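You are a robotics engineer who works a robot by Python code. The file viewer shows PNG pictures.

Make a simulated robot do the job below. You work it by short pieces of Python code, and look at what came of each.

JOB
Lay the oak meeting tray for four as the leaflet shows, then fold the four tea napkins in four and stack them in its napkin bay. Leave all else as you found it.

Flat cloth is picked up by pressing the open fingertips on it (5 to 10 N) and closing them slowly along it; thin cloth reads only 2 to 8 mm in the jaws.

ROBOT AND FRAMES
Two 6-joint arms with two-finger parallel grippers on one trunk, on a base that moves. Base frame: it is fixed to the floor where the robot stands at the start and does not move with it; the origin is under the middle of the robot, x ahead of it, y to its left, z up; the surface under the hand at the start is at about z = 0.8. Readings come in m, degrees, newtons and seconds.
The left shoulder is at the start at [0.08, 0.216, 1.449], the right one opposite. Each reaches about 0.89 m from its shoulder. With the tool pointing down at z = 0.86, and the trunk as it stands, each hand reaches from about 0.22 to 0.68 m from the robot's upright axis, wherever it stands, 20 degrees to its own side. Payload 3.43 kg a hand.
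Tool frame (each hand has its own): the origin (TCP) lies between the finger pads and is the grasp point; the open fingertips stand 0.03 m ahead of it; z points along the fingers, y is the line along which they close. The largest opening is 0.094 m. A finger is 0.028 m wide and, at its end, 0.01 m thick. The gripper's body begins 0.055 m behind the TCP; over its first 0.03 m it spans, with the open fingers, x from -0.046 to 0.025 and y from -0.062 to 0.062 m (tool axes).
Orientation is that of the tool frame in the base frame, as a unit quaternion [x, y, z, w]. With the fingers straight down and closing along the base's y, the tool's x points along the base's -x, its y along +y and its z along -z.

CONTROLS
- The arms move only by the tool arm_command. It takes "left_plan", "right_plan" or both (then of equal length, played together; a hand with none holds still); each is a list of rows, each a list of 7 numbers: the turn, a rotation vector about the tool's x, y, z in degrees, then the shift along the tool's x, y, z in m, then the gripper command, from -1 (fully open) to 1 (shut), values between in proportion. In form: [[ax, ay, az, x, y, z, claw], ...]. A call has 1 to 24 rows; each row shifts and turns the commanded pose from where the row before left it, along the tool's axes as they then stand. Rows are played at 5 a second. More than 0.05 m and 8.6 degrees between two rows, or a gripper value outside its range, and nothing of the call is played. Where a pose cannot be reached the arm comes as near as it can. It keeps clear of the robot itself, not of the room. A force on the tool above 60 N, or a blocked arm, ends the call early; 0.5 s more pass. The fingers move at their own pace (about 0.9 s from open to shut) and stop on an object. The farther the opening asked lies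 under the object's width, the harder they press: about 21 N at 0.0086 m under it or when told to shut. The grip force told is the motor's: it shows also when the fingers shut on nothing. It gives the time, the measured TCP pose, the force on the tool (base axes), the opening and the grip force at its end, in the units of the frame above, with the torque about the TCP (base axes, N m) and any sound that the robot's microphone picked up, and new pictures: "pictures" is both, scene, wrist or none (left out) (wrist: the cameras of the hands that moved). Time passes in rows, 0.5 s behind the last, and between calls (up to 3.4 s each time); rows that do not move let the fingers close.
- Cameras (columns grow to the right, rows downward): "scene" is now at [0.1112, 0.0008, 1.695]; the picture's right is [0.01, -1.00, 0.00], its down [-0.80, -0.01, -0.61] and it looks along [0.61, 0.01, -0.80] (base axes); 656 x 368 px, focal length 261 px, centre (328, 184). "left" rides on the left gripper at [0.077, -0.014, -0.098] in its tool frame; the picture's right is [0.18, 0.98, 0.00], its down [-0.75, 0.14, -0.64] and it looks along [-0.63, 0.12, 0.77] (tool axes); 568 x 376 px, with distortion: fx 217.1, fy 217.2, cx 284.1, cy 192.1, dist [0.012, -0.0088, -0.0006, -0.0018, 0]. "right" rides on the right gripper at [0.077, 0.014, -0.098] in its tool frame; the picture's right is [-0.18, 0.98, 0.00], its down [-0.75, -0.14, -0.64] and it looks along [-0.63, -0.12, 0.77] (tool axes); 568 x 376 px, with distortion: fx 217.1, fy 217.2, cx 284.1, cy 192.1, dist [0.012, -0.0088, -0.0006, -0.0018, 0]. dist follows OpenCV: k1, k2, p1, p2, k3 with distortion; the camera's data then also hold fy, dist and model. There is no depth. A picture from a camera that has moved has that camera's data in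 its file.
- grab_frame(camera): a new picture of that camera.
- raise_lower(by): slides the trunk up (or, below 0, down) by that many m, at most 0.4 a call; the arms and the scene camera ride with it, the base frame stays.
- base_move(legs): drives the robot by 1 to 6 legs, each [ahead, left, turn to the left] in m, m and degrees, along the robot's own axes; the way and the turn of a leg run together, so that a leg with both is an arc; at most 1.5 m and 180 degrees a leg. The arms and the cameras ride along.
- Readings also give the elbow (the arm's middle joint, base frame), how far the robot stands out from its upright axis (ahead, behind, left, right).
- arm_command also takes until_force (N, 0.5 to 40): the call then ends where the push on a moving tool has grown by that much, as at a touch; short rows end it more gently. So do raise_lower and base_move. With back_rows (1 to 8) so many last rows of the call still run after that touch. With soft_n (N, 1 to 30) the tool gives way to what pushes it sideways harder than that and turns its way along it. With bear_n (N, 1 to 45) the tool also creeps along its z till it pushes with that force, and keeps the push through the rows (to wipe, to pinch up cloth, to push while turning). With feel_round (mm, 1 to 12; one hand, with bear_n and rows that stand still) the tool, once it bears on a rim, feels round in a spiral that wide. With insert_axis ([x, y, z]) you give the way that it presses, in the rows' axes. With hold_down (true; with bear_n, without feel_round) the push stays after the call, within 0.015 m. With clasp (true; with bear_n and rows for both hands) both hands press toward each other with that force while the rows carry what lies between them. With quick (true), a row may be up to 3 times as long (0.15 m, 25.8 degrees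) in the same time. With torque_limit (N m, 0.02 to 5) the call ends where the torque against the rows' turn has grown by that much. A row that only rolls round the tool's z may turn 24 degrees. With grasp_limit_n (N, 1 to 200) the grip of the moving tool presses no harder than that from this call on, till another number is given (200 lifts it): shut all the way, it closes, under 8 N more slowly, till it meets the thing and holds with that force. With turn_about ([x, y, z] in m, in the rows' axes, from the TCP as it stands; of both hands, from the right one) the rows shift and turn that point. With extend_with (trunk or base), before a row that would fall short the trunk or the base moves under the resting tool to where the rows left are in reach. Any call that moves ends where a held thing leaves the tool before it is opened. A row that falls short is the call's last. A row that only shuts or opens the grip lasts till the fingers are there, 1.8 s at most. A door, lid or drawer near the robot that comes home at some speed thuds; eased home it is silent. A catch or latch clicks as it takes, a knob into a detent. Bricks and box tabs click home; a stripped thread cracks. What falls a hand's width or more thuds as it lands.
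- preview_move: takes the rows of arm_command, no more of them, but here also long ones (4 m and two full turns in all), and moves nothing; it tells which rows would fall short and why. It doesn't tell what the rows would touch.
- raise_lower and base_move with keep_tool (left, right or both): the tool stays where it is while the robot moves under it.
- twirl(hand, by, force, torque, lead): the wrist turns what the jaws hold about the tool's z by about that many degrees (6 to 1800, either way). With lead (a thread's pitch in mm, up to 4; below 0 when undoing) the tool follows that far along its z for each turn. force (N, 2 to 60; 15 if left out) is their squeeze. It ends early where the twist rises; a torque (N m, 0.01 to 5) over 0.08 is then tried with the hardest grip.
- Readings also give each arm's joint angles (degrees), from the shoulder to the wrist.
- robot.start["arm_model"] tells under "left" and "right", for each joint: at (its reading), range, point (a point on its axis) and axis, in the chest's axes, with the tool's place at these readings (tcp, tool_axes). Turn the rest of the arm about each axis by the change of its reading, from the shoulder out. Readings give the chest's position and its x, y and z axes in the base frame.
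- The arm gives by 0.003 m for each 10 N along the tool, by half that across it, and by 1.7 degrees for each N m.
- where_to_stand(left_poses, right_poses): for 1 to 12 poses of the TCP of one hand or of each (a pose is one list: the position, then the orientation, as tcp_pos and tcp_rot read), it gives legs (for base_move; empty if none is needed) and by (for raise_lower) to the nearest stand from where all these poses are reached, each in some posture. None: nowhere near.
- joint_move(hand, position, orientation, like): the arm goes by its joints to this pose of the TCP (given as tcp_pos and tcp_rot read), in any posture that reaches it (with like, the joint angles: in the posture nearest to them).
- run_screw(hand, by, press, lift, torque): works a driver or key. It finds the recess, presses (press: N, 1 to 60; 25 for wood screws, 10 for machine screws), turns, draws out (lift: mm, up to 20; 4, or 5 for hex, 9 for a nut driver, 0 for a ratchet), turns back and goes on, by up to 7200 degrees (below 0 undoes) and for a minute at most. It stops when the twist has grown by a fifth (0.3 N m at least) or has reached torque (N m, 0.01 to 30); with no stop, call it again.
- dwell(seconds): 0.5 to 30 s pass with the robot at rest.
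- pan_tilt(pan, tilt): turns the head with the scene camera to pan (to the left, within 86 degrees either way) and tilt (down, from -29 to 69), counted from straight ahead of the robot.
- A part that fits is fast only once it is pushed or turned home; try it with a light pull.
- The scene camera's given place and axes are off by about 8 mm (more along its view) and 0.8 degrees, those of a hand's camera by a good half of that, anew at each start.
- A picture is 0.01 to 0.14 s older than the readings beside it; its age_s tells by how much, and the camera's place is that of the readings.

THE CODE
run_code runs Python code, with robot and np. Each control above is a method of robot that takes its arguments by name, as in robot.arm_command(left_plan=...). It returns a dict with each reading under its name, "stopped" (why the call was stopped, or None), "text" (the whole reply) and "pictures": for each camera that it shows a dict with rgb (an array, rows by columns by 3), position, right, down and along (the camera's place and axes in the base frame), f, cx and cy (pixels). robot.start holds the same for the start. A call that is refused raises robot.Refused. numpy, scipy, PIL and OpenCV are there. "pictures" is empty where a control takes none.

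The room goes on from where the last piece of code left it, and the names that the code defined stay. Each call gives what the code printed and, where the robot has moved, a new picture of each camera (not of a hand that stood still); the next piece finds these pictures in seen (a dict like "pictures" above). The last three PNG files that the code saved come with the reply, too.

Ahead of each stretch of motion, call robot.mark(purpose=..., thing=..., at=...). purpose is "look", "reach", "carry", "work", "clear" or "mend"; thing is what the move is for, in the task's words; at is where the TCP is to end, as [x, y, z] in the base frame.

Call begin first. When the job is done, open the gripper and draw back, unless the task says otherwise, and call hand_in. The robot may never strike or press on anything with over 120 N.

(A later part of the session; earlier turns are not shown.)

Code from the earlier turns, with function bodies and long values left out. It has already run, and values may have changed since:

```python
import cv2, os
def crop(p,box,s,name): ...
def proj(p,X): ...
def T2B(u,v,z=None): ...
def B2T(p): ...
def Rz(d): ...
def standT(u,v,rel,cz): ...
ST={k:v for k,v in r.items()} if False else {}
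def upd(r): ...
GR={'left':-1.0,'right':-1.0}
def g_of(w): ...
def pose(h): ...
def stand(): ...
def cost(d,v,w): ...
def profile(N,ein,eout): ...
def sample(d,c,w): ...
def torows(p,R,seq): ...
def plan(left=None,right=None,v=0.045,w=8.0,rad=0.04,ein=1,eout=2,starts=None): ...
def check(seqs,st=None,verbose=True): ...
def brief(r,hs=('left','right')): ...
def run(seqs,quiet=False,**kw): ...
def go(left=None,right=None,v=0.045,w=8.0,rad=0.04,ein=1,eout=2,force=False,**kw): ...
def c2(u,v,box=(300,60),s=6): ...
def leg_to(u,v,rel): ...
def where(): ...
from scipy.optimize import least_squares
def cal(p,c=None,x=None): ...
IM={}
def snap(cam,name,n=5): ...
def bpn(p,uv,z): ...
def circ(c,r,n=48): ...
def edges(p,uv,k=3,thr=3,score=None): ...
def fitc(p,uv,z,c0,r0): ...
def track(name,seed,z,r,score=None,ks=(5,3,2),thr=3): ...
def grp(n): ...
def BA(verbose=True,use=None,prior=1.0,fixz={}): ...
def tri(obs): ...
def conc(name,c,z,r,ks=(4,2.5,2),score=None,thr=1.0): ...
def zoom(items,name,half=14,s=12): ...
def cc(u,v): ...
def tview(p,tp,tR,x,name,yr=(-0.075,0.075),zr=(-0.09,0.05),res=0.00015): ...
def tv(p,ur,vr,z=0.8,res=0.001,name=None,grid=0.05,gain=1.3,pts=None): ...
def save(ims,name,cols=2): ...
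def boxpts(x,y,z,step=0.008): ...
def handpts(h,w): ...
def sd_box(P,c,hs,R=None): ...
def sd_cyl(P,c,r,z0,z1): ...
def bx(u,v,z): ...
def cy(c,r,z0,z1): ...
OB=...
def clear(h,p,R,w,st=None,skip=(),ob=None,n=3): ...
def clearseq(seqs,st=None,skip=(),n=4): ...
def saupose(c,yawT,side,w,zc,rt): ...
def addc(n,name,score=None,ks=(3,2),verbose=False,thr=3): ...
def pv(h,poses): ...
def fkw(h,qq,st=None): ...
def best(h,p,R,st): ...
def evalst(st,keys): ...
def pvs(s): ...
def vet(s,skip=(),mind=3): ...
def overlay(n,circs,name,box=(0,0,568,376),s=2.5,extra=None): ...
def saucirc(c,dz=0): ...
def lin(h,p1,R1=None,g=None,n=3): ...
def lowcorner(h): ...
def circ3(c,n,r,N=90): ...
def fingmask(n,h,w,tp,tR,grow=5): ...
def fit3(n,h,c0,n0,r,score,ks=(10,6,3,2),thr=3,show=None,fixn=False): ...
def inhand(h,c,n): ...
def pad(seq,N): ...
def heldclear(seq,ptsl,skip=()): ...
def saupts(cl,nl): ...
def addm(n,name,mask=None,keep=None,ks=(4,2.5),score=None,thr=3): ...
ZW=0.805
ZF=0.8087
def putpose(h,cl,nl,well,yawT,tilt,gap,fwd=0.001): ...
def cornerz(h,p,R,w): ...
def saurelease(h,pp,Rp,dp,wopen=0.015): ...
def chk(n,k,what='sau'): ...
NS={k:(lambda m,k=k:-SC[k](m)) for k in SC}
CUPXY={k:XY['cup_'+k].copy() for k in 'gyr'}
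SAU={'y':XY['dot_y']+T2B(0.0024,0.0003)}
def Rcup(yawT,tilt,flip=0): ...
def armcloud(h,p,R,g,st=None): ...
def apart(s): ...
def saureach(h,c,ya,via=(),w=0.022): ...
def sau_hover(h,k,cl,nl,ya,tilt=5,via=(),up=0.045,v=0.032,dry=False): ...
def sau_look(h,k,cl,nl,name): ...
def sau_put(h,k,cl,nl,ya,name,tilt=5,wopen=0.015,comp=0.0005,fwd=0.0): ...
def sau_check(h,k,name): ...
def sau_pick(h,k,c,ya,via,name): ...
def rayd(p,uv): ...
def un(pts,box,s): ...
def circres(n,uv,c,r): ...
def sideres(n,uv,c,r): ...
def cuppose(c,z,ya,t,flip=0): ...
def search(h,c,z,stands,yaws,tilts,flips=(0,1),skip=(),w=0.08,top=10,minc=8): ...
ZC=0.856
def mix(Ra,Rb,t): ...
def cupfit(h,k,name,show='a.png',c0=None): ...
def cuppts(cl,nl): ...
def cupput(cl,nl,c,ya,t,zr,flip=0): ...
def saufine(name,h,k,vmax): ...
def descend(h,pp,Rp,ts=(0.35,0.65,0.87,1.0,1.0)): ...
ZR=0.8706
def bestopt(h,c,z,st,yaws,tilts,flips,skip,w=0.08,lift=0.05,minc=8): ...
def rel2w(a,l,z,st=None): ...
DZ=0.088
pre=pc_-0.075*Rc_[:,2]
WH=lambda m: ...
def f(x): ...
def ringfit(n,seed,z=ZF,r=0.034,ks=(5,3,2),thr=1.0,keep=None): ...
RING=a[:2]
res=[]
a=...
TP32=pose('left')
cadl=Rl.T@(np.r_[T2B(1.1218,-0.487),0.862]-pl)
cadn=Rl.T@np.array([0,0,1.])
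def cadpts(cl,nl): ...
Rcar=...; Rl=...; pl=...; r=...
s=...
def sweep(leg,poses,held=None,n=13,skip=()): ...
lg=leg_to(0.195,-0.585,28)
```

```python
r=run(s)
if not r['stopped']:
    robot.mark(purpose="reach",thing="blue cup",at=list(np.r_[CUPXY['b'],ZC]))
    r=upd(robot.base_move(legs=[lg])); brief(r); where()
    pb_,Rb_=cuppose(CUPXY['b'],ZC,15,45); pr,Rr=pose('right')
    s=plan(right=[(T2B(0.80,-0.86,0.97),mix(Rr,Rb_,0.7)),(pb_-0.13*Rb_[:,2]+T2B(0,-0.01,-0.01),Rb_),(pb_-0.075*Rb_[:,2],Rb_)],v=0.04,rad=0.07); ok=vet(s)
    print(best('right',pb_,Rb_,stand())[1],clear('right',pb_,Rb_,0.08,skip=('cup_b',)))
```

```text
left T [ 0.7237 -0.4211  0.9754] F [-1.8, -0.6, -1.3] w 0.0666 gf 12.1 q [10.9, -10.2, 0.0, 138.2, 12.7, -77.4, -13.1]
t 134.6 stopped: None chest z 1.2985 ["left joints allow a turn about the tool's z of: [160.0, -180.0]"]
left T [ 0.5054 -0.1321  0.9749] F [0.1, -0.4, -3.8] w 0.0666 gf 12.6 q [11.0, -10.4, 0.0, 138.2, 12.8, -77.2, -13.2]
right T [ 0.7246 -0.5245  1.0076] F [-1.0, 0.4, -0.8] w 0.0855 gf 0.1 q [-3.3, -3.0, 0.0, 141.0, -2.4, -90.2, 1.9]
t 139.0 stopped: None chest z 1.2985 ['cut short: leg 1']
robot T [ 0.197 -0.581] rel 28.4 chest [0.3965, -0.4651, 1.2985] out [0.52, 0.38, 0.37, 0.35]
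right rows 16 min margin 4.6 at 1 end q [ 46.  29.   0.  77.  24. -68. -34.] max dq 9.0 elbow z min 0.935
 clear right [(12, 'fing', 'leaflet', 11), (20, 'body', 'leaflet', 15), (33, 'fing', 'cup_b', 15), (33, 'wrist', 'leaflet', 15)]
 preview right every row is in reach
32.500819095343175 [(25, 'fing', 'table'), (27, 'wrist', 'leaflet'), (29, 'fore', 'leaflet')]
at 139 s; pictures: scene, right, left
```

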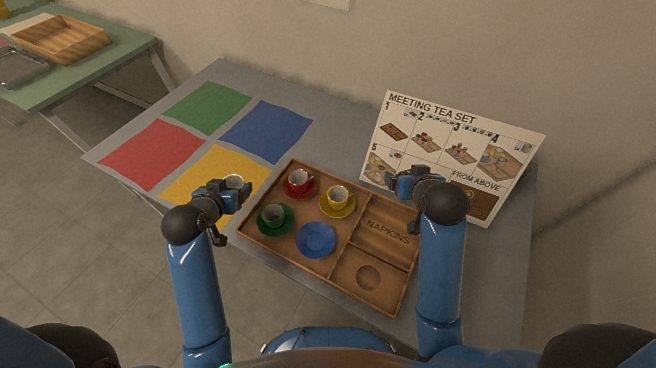

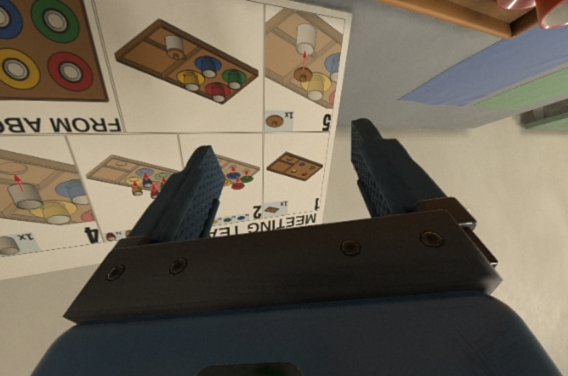

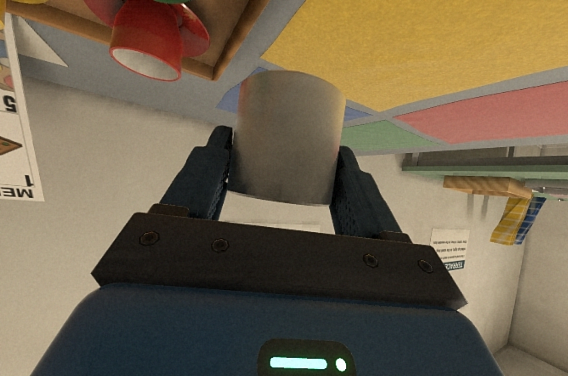

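```python
print(r['text'][-300:])
S33=snap('scene','S33',6)
X1=T2B(0.981,-0.795,1.057); X2=T2B(0.822,-0.797,0.8)
items=[(n,)+tuple(proj(cal(IM[n]),X)[0]) for X in (X1,X2) for n in ('S33','S32','S6','S5')]
zoom(items,'a.png',half=10,s=16)
for k in 'b': chk('S33',k)
```

```text
nk travel left (down, up): [-0.63, 0.21]
robot x, y, heading: [0.3964, -0.4685, 49.9]
stands out: [0.52, 0.38, 0.37, 0.35]
chest position: [0.3965, -0.4651, 1.2985]
chest axes: [[0.6479, 0.7617, -0.0002], [-0.7617, 0.6479, 0.0003], [0.0004, -0.0001, 1.0]]
head pan, tilt: [0.1, 56.1]
cut short: leg 1
S33 sau b off mm [ 0.3 -1.5] r 0.0578 48
at 139 s; pictures: a.png
```

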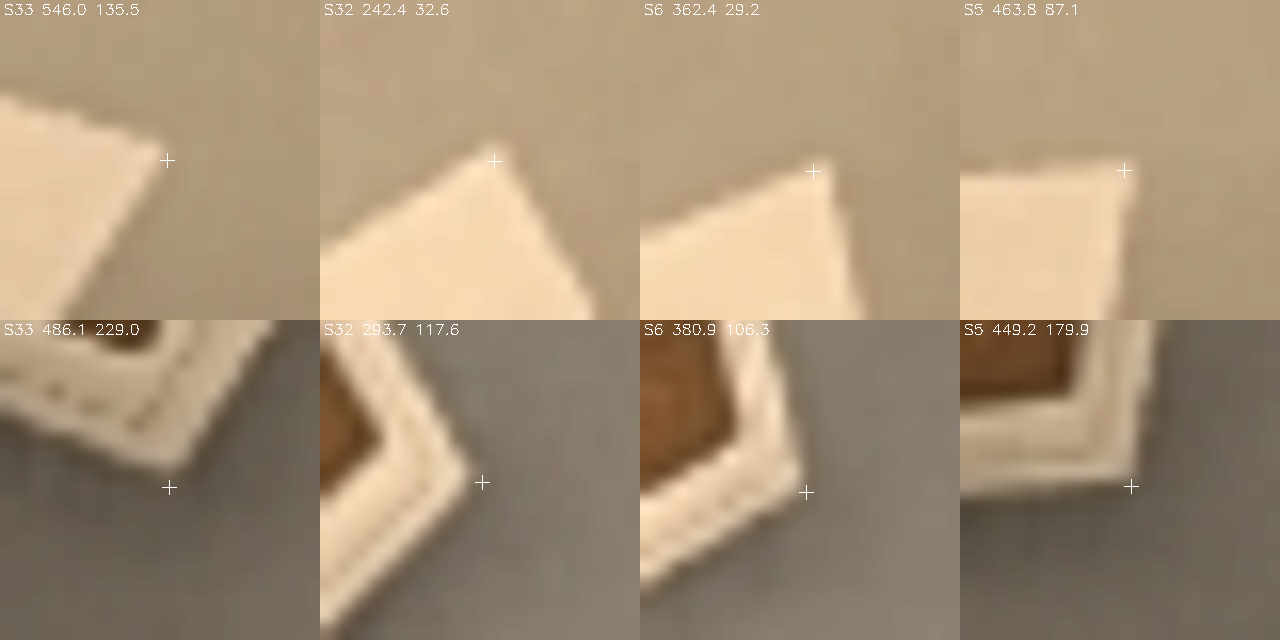

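```python
pb_,Rb_=cuppose(CUPXY['b'],ZC,22,45)
s=plan(right=[(T2B(0.76,-0.89,0.97),mix(Rr,Rb_,0.7)),(pb_-0.14*Rb_[:,2]+T2B(0,-0.015,-0.012),Rb_),(pb_-0.075*Rb_[:,2],Rb_)],v=0.042,rad=0.08); ok=vet(s)
print(best('right',pb_,Rb_,stand())[1],clear('right',pb_,Rb_,0.08,skip=('cup_b',)))
if ok:
    r=run(s); R34=snap('right','R34',4)
    c,n,N,e=fit3('R34','right',np.r_[CUPXY['b'],0.859],[0,0,1],0.0288,NS['b'],ks=(6,3,2),thr=1.5,fixn=True,show='a.png'); print(B2T(c),B2T(CUPXY['b']),N,e)
```

```text
right rows 17 min margin 2.9 at 2 end q [ 48.  32.   0.  73.  30. -71. -43.] max dq 9.0 elbow z min 0.935
 clear right [(32, 'body', 'leaflet', 16), (32, 'fing', 'leaflet', 12), (33, 'fing', 'cup_b', 16), (49, 'wrist', 'leaflet', 16)]
 preview right every row is in reach
27.965903332391775 [(25, 'fing', 'table'), (37, 'fing', 'lfoot'), (41, 'wrist', 'leaflet')]
right T [ 1.011  -0.8592  0.909 ] F [-0.1, -3.0, 1.0] w 0.0855 gf 0.0 q [48.0, 31.7, 0.0, 73.0, 30.0, -70.8, -43.3]
t 142.9 stopped: None chest z 1.2985 ["right joints allow a turn about the tool's z of: [210.0, -130.0]"]
[ 1.06247973 -0.83825293  0.85922725] [ 1.06069064 -0.83895967] 120 0.19
at 143 s; pictures: scene, right, a.png
```

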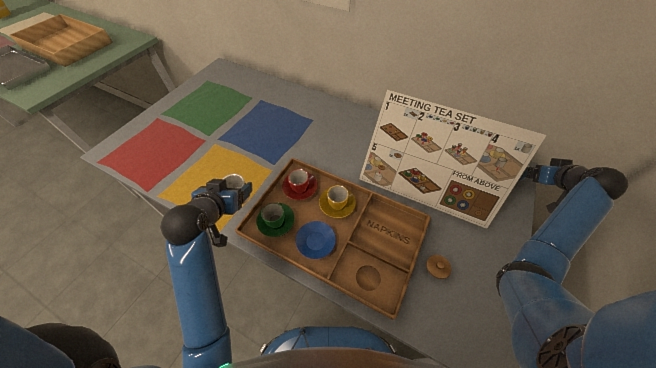

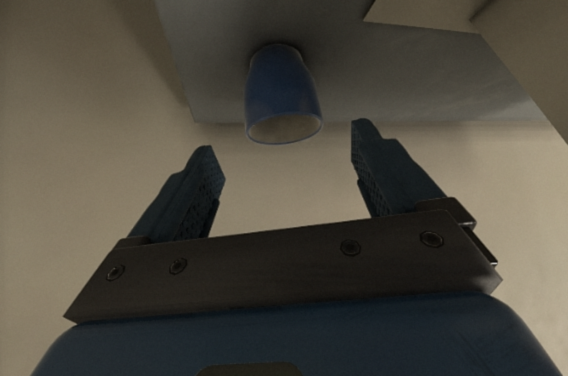

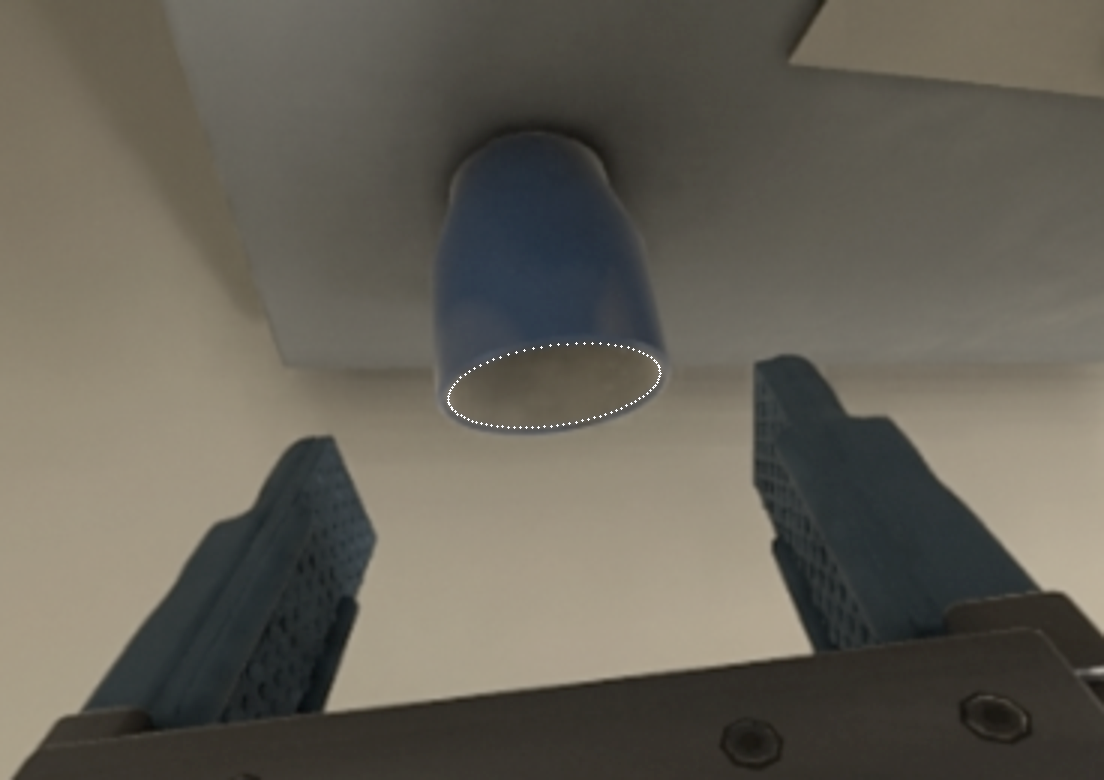

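```python
pb_,Rb_=cuppose(c,ZC,22,45)
sR=plan(right=[(pb_,Rb_,g_of(0.08))],v=0.02)['right']; sR+=[(pb_,Rb_,1)]
r=run({'right':sR},grasp_limit_n=10)
pr,Rr=pose('right'); cbl=Rr.T@(np.r_[c[:2],0.8595]-pr); nbl=Rr.T@np.array([0,0,1.])
snap('right','R35',3); overlay('R35',[circ(np.r_[c[:2],0.8595],0.0315),circ(np.r_[c[:2],0.8],0.0215)],'a.png',(130,20,430,240),4)
pp,Rp=cupput(cbl,nbl,SAU['b'],75,45,ZR)
s=plan(right=[(pr+T2B(-0.02,-0.02,0.045),None),(T2B(0.96,-0.885,0.91),None),(T2B(0.76,-0.86,0.92),mix(Rr,Rp,0.3)),(T2B(0.62,-0.55,0.925),mix(Rr,Rp,0.8)),(pp+[0,0,0.05],Rp),(pp+[0,0,0.012],Rp)],v=0.042,rad=[0.03,0.05,0.1,0.1,0.035],ein=2,eout=3)
ok=vet(s,skip=('cup_b','sau_b')); heldclear(s['right'],cuppts(cbl,nbl),skip=('cup_b','table','sau_b','tfloor')); apart(s)
```

```text
right T [ 1.0624 -0.838   0.8563] F [1.6, 0.9, 1.6] w 0.0636 gf 10.1 q [44.4, 40.5, 0.0, 47.8, 32.7, -54.6, -49.3]
t 145.9 stopped: None chest z 1.2985 ["right joints allow a turn about the tool's z of: [220.0, -120.0]"]
right rows 24 min margin -6.6 at 14 end q [-32. -12.   0. 125.  11. -69. -14.] max dq 12.0 elbow z min 0.935
 clear right [(37, 'fing', 'table', 0), (38, 'body', 'leaflet', 1), (39, 'fing', 'tfloor', 23), (43, 'wrist', 'leaflet', 0)]
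 preview right right hand would fall short: row 13, 14, 15, 16, 17, 18, 19, 20, 21, 22, 23, 24 (row 13: the arm would meet the robot's body; short by 0.009 m and 1.0 degrees; another posture of the arm reaches the last pose; with extend_with the robot looks for a place from which the rows are in reach)
 held [(33, 'tdiv', 19), (33, 'tdiv2', 19), (36, 'lfoot', 0), (36, 'lid', 12)]
 hands apart mm 156 at 22
at 146 s; pictures: scene, right, a.png
```

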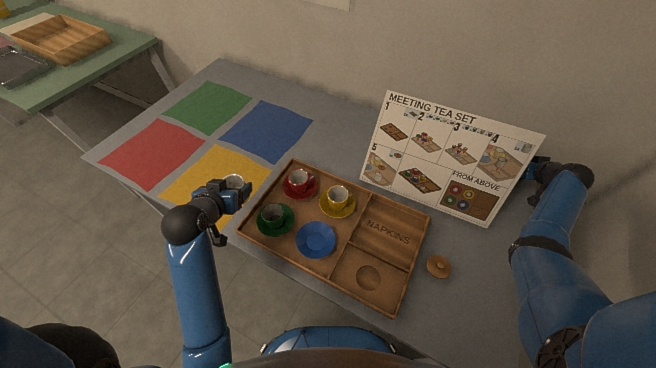

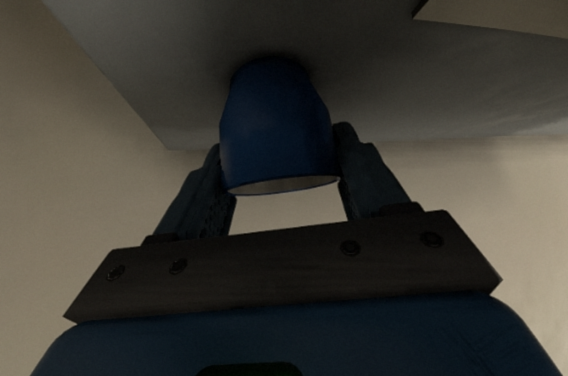

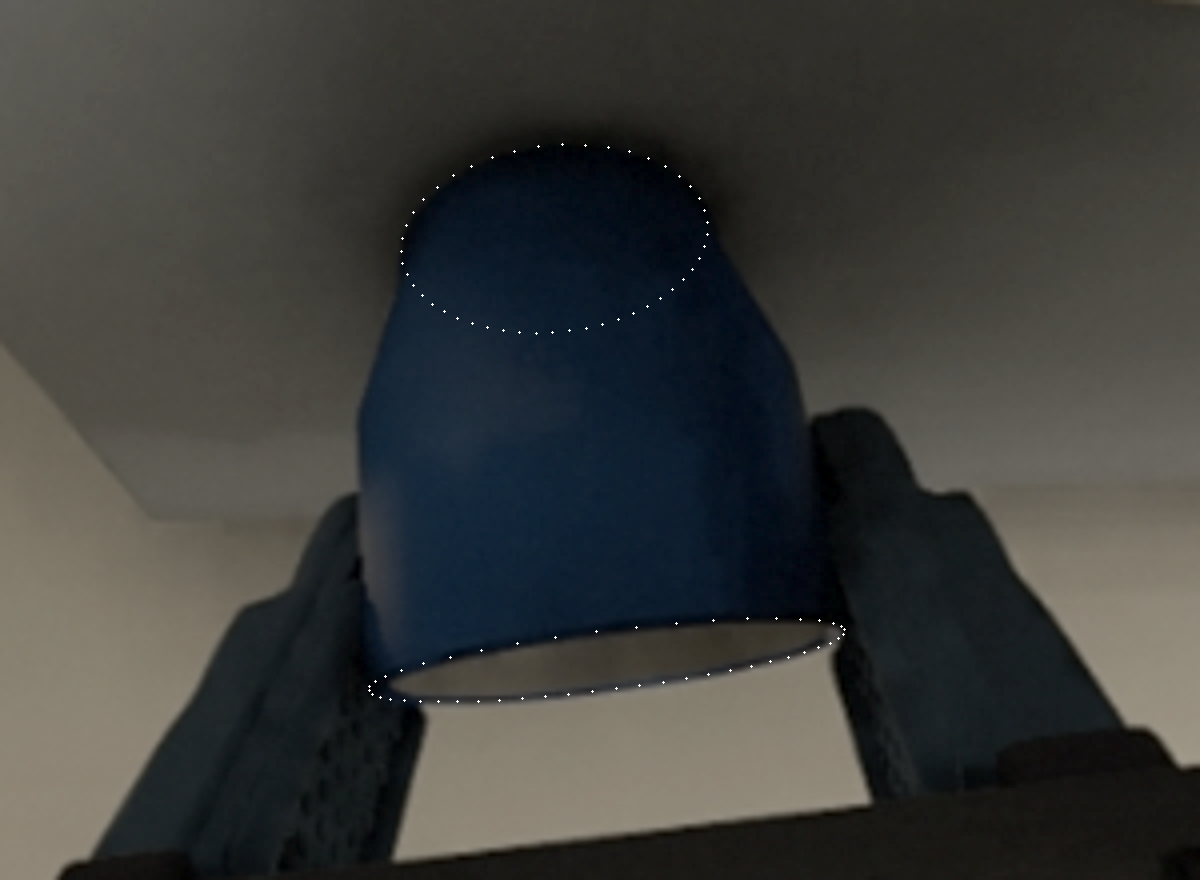

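```python
s=plan(right=[(pr+T2B(-0.02,-0.02,0.045),None),(T2B(0.96,-0.885,0.915),Rcup(30,45)),(T2B(0.79,-0.86,0.93),Rcup(62,45)),(T2B(0.75,-0.58,0.93),Rcup(80,45)),(pp+[0,0,0.05],Rp),(pp+[0,0,0.012],Rp)],v=0.044,rad=[0.03,0.05,0.06,0.1,0.035],ein=2,eout=3)
ok=vet(s,skip=('cup_b','sau_b')); heldclear(s['right'],cuppts(cbl,nbl),skip=('cup_b','table','sau_b','tfloor')); apart(s)
```

```text
right rows 24 min margin 0.8 at 8 end q [-32. -12.   0. 125.  11. -69. -14.] max dq 10.0 elbow z min 0.935
 clear right [(37, 'fing', 'table', 0), (38, 'body', 'leaflet', 1), (39, 'fing', 'tfloor', 23), (43, 'wrist', 'leaflet', 0)]
 preview right every row is in reach
 held [(33, 'tdiv', 19), (34, 'tdiv2', 19), (36, 'lfoot', 0), (42, 'tfar', 13)]
 hands apart mm 156 at 22
at 146 s; pictures: scene
```

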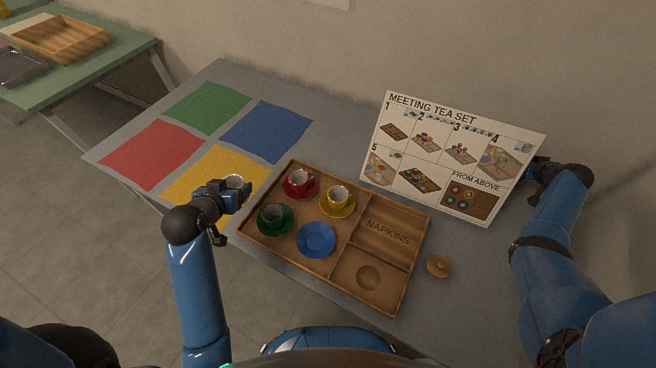

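```python
robot.mark(purpose="carry",thing="blue cup",at=list(pp)); r=run(s)
snap('right','R36',3); tp,tR=pose('right'); c=tp+tR@cbl; n=tR@nbl
cb_=saufine('R36','right','b',115)
overlay('R36',[circ3(c,n,0.0315,48),circ3(c-0.0595*n,n,0.0215,48),circ(np.r_[cb_,ZW+0.0216],0.058,90)],'a.png',(130,0,430,240),4);
```

```text
right T [ 0.5415 -0.3537  0.8801] F [0.5, 0.0, 1.6] w 0.0636 gf 9.5 q [-32.2, -11.4, 0.0, 124.2, 11.3, -69.2, -14.3]
t 151.0 stopped: None chest z 1.2985 ["right joints allow a turn about the tool's z of: [180.0, -150.0]"]
b [-1.   0.3] 0.0576 62 0.0005
at 151 s; pictures: scene, right, a.png
```

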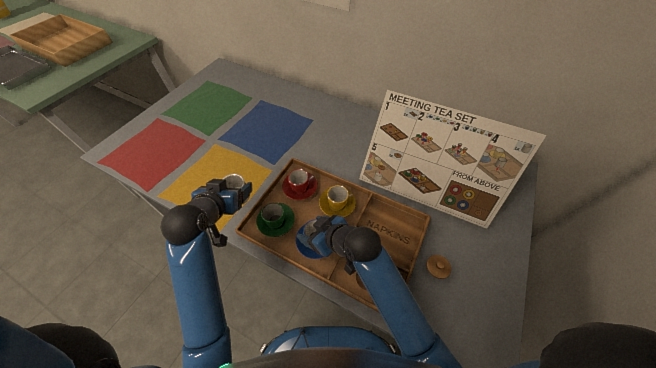

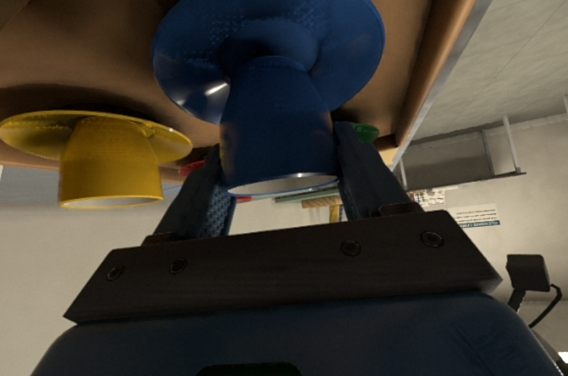

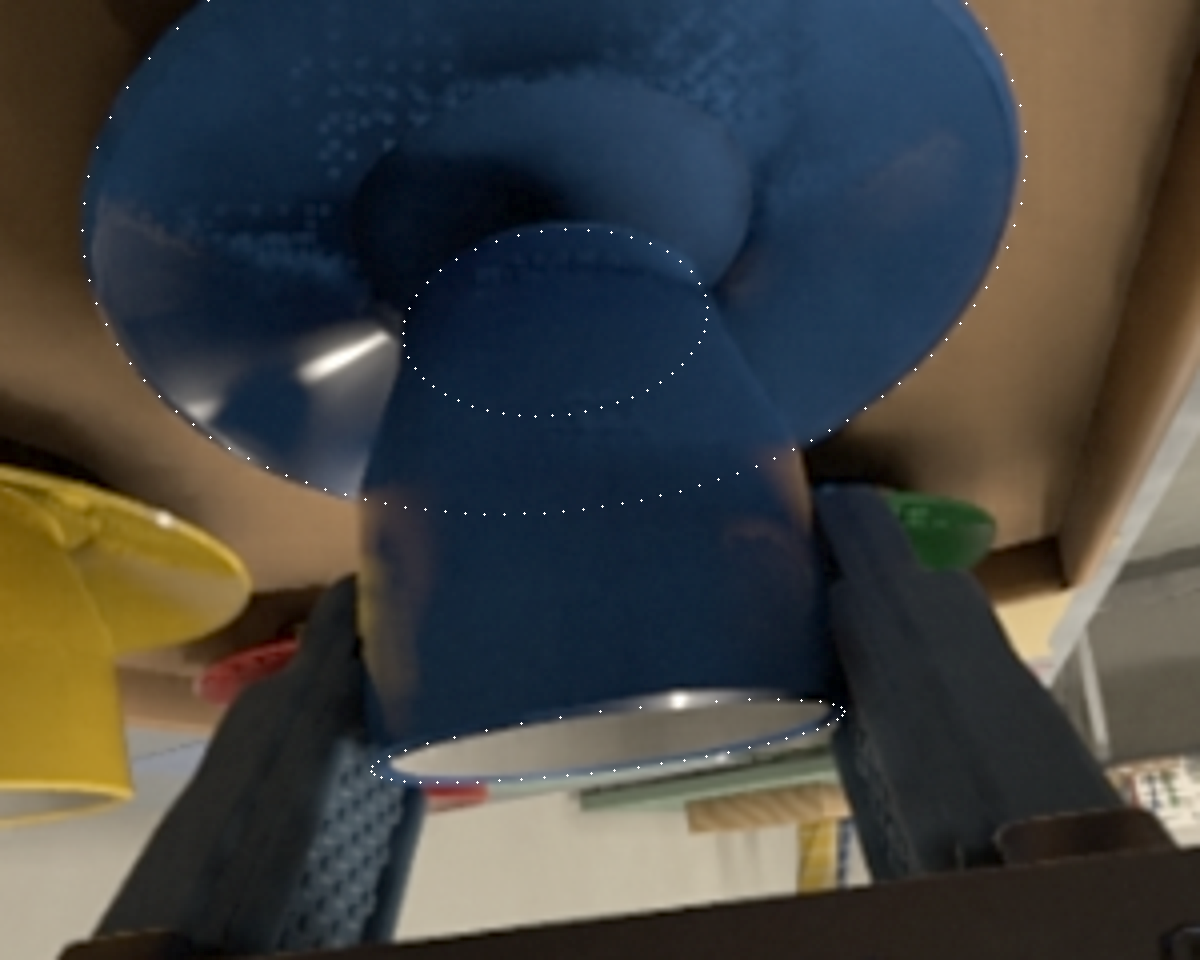

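```python
pp,Rp=cupput(cbl,nbl,cb_,75,45,ZR+0.0005)
r=run({'right':descend('right',pp,Rp)})
SAU['b']=cb_; OB['cup_b']=cy(B2T(cb_),0.032,0.81,0.872)
snap('left','L37',5)
tp,tR=pose('left'); c=tp+tR@cadl; n=tR@cadn
a=overlay('L37',[circ3(c,n,0.032,72),circ3(c-0.062*n,n,0.032,72)],None,(200,50,380,220),5)
b=overlay('L32',[circ3(TP32[0]+TP32[1]@cadl,TP32[1]@cadn,0.032,72),circ3(TP32[0]+TP32[1]@cadl-[0,0,0.062],TP32[1]@cadn,0.032,72)],None,(200,50,380,220),5)
save([a,b],'a.png')
crop(IM['R5'],(0,10,120,130),8,'b.png'); crop(IM['R28'],(410,0,510,50),12,'c.png')
```

```text
right T [ 0.5376 -0.3563  0.8687] F [-0.5, -0.6, 0.5] w 0.0636 gf 10.3 q [-33.3, -12.7, 0.0, 123.2, 9.8, -66.6, -13.5]
t 152.5 stopped: None chest z 1.2985 ["right joints allow a turn about the tool's z of: [180.0, -150.0]"]
at 152 s; pictures: scene, right, a.png, b.png, c.png
```

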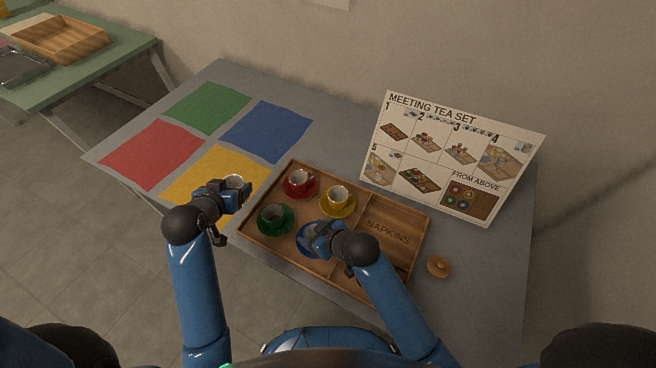

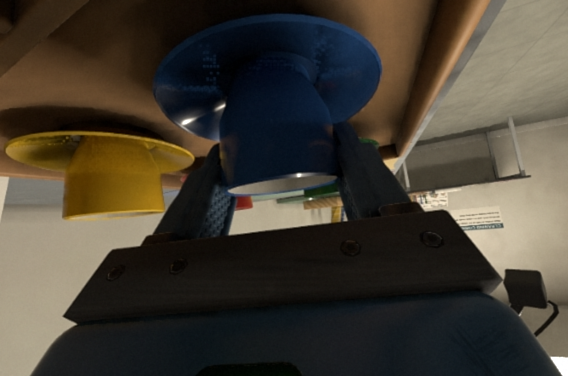

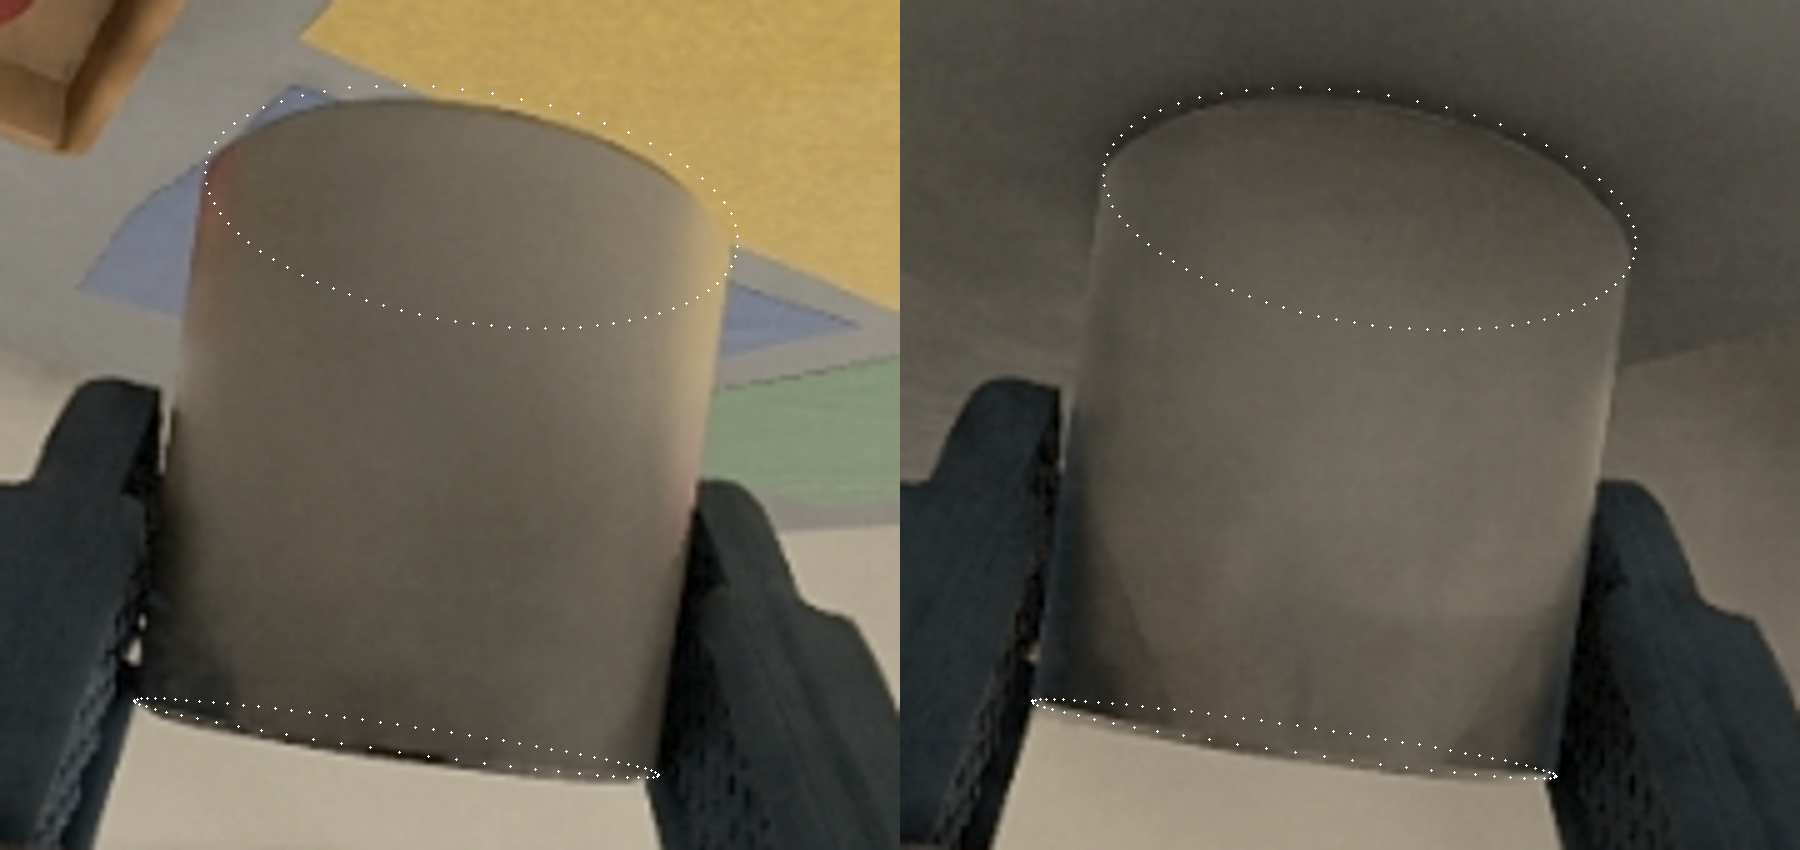

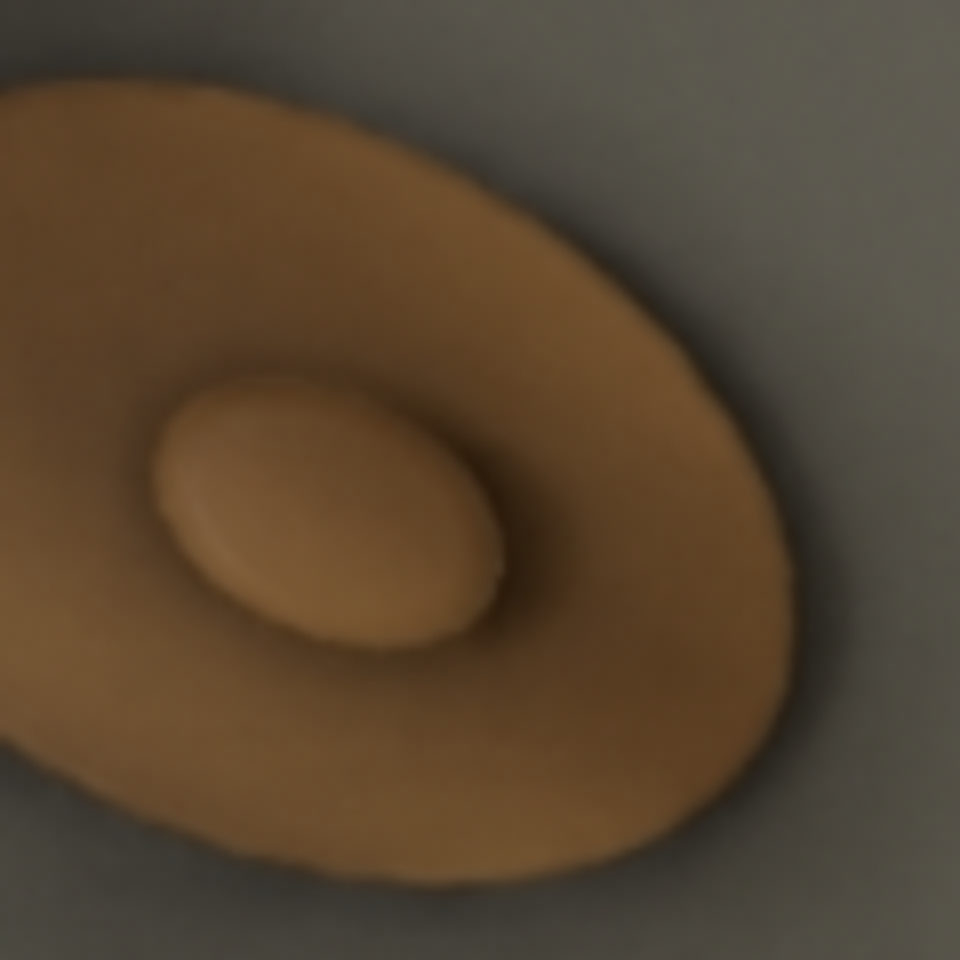

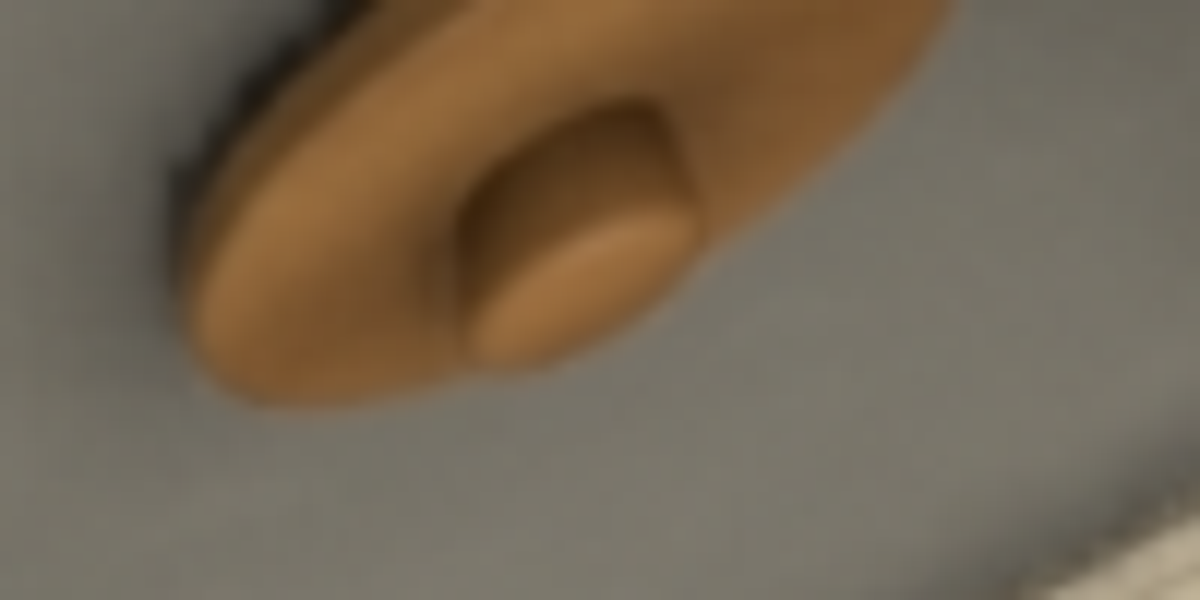

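```python
def cadfit(name,h,cl,nl,tpR=None,r=0.032,H=0.062,show=None,free_r=False):
    p=cal(IM[name]); tp,tR=tpR or pose(h); o=p['position']
    def geo(x):
        n=np.r_[x[3:5],1.]; n/=np.linalg.norm(n); return x[:3],n,(x[5] if free_r else r)
    n0=tR@nl; x=np.r_[tp+tR@cl,n0[:2]/n0[2],r]; x0=x.copy()
    def sil(x):
        c,n,rr=geo(x); P=np.vstack([proj(p,circ3(c-t*n,n,rr,180)) for t in (0,H)]); return cv2.convexHull((P*100).astype(np.int32))[:,0]/100.
    def densify(Hh,step=1.5):
        out=[]
        for a,b in zip(Hh,np.roll(Hh,-1,0)):
            k=max(1,int(np.linalg.norm(b-a)/step)); out+=[a+(b-a)*i/k for i in range(k)]
        return np.array(out)
    m=fingmask(name,h,ST[h+'_gripper_width'],tp,tR,grow=3)
    for k in (4,2.5,1.5):
        uv=edges(p,densify(sil(x)),k,2.0); uv=uv[m[uv[:,1].round().astype(int),uv[:,0].round().astype(int)]==0]
        def res(x):
            Hh=sil(x).astype(np.float32).reshape(-1,1,2)
            return np.r_[[cv2.pointPolygonTest(Hh,(float(a),float(b)),True) for a,b in uv],(x[3:5]-x0[3:5])*30,(x[1]*0+(tR.T@(x[:3]-x0[:3]))[[0,2]])*300]
        f=least_squares(res,x,loss='cauchy',f_scale=0.4,diff_step=None,x_scale=[1e-3]*3+[.02]*2+[1e-3],jac=lambda x:np.stack([(res(x+d)-res(x-d))/(2*d.sum()) for d in np.diag([2e-4]*3+[4e-3]*2+[2e-4])],1)); x=f.x
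    c,n,rr=geo(x); print('caddy n',B2T(n).round(3),'r',round(rr,4),'in tool',(tR.T@(c-tp)).round(4),'foot in tool',(tR.T@(c-H*n-tp)).round(4),len(uv),np.median(np.abs(f.fun)).round(2))
    if show: overlay(name,[circ3(c,n,rr,72),circ3(c-H*n,n,rr,72)],show,(200,50,380,220),5)
    return tR.T@(c-tp),tR.T@n
print(cadl.round(4),(cadl-0.062*cadn).round(4))
cadfit('L37','left',cadl,cadn,free_r=True); cadfit('L32','left',cadl,cadn,tpR=TP32)
cadl2,cadn2=cadfit('L37','left',cadl,cadn,show='a.png')
# lid
BR=lambda m:m[...,0]-m[...,2]
disc={'R5':un([(130,78),(400,145),(690,360),(797,600),(680,830),(430,885),(100,800)],(0,10),8),'R28':un([(192,320),(300,412),(400,395),(870,120),(940,25),(260,190),(430,50)],(410,0),12),'R14':un([(1052,540),(930,472),(800,510),(820,708),(730,675)],(200,20),6)}
knob={'R5':un([(150,490),(270,378),(505,570),(380,652),(230,595)],(0,10),8),'R28':un([(470,350),(520,372),(703,225),(660,203),(620,325),(560,250)],(410,0),12),'R14':un([(835,675),(860,698),(890,632)],(200,20),6)}
def f(x): return np.concatenate([circres(n,disc[n],x[:3],x[3]) for n in disc]+[circres(n,knob[n],np.r_[x[:2],x[4]],x[5]) for n in knob])
ft=least_squares(f,np.r_[T2B(0.635,-0.69),0.812,0.034,0.825,0.01],loss='soft_l1',diff_step=1e-4); LID=ft.x; print('lid',B2T(LID[:3]).round(4),LID[3:].round(4),np.abs(ft.fun).mean().round(2))
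```

```text
[-0.0131 -0.0001  0.0016] [0.0355 0.0001 0.04  ]
caddy n [-0.021 -0.02   1.   ] r 0.0319 in tool [-0.014  -0.0006  0.0002] foot in tool [ 0.0338 -0.0001  0.0397] 184 0.17
caddy n [-0.015  0.033  0.999] r 0.032 in tool [-0.0136 -0.0002 -0.0006] foot in tool [0.0337 0.0001 0.0395] 181 0.22
caddy n [-0.018 -0.019  1.   ] r 0.032 in tool [-0.0141 -0.0005  0.0006] foot in tool [ 0.0338 -0.0001  0.04  ] 184 0.19
lid [ 0.6352 -0.6928  0.813 ] [0.033  0.8273 0.0106] 0.45
at 152 s; pictures: a.png
```

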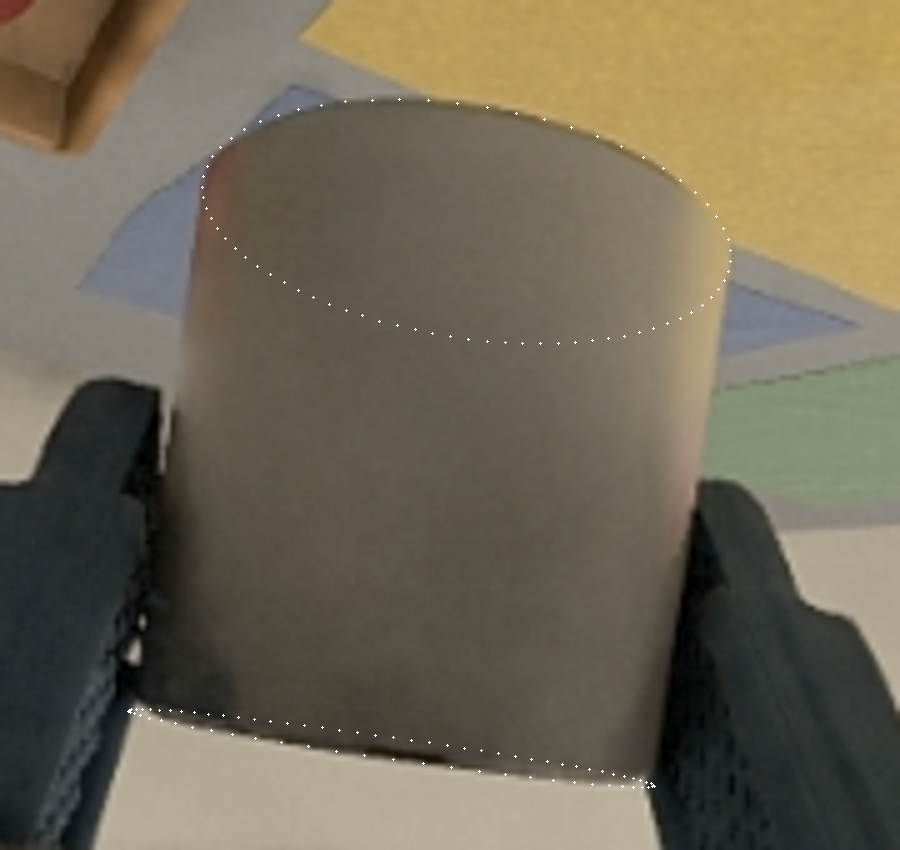

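```python
OB['lid']=cy(B2T(LID[:2]),0.033,0.8,0.828)
footl=np.array([0.0349,0.0,0.0408])
Rk=Rcup(-40,52); ZRING=ZW-0.0003
pk=np.r_[RING,ZRING]-Rk@footl
pl,Rl=pose('left'); pr,Rr=pose('right'); opR=(pr,Rr,g_of(0.086))
pwr=T2B(0.645,-0.69,0.895); Rwr=Rcup(60,25)
sR=plan(right=[(pr-0.065*Rr[:,2]+[0,0,0.015],None),(pwr,Rwr,g_of(0.045))],starts={'right':opR},v=0.04,ein=2)['right']
sL=plan(left=[(T2B(0.53,-0.36,0.965),mix(Rl,Rk,0.7)),(pk+[0,0,0.075],Rk),(pk+[0,0,0.012],Rk)],v=0.036,w=7,rad=[0.08,0.035],ein=2,eout=3)['left']
sL=[(pl,Rl,GR['left'])]*3+sL; sR=pad([opR]+sR,len(sL))
s={'left':sL,'right':sR}; ok=vet(s,skip=('sau_b',)); heldclear(sL,cadpts(cadl,cadn)); apart(s)
```

```text
left rows 19 min margin 5.1 at 7 end q [-47. -19.   0. 125.  20. -57. -24.] max dq 6.0 elbow z min 0.936
right rows 19 min margin -3.4 at 10 end q [  37.  -14.    0.  137.   25. -111.  -57.] max dq 9.0 elbow z min 0.937
 clear left [(31, 'fing', 'tfloor', 18), (40, 'body', 'tdiv', 18), (40, 'body', 'tnear', 18), (40, 'fing', 'table', 18)]
 clear right [(10, 'fing', 'cup_b', 0), (28, 'fing', 'tfloor', 0), (31, 'body', 'cup_b', 0), (33, 'body', 'tnear', 0)]
 preview left left hand would fall short: row 12, 13, 14, 15, 16 (row 12: the arm would meet the other arm; short by 0.024 m and 3.0 degrees; the last pose is in reach with the trunk moved by 0.05 m; with extend_with the robot looks for a place from which the rows are in reach)
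 preview right every row is in reach
 held [(7, 'tfloor', 18), (16, 'table', 18), (23, 'tdiv2', 17), (28, 'tnear', 17)]
 hands apart mm 139 at 16
at 152 s; pictures: scene
```

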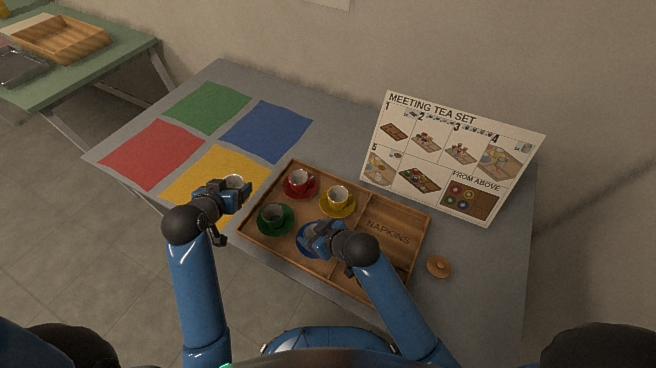

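```python
pwr=T2B(0.685,-0.68,0.895); Rwr=Rcup(55,28)
sR=plan(right=[(pr-0.065*Rr[:,2]+[0,0,0.015],None),(pwr,Rwr,g_of(0.045))],starts={'right':opR},v=0.04,ein=2)['right']
sR=pad([opR]+sR,len(sL)); s={'left':sL,'right':sR}; ok=check(s); clearseq(s); apart(s)
def pv2(s):
    n=len(next(iter(s.values()))); idx=np.unique(np.linspace(0,n-1,min(n,24)).round().astype(int))
    t=robot.preview_move(**{h+'_plan':torows(*pose(h),[s[h][i] for i in idx]) for h in s})['text']; print(' preview',t); return 'every row' in t
if pv2(s):
    robot.mark(purpose="carry",thing="tea caddy",at=list(pk))
    r=run(s); snap('left','L38',5)
    tp,tR=pose('left')
    a=ringfit('L38',RING,keep=lambda uv:uv[:,1]<75)
    overlay('L38',[circ(np.r_[a[:2],ZF],a[2],90),circ3(tp+tR@footl,tR@cadn,0.032,72)],'a.png',(180,0,400,170),6)
```

```text
left rows 19 min margin 5.1 at 7 end q [-47. -19.   0. 125.  20. -57. -24.] max dq 6.0 elbow z min 0.936
right rows 19 min margin 1.1 at 10 end q [  35.  -10.    0.  133.   26. -107.  -51.] max dq 9.0 elbow z min 0.936
 clear left [(31, 'fing', 'tfloor', 18), (40, 'body', 'tdiv', 18), (40, 'body', 'tnear', 18), (40, 'fing', 'table', 18)]
 clear right [(10, 'fing', 'cup_b', 0), (10, 'fing', 'sau_b', 0), (28, 'fing', 'tfloor', 0), (31, 'body', 'cup_b', 0)]
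 hands apart mm 135 at 16
 preview every row is in reach
left T [ 0.5085 -0.5283  0.8687] F [1.4, -1.0, -3.1] w 0.0666 gf 12.5 q [-47.1, -19.5, 0.0, 125.2, 19.6, -57.2, -24.3]
right T [ 0.686  -0.6801  0.8947] F [-1.5, -0.4, 0.8] w 0.0447 gf 0.1 q [34.5, -9.7, 0.0, 132.5, 25.7, -106.8, -50.3]
t 157.3 stopped: None chest z 1.2985 ["left joints allow a turn about the tool's z of: [140.0, -190.0]", "right joints allow a turn about the tool's z of: [220.0, -120.0]"]
L38 [ 0.5061 -0.5336] 0.0269 32 0.0006
at 157 s; pictures: scene, right, left, a.png
```

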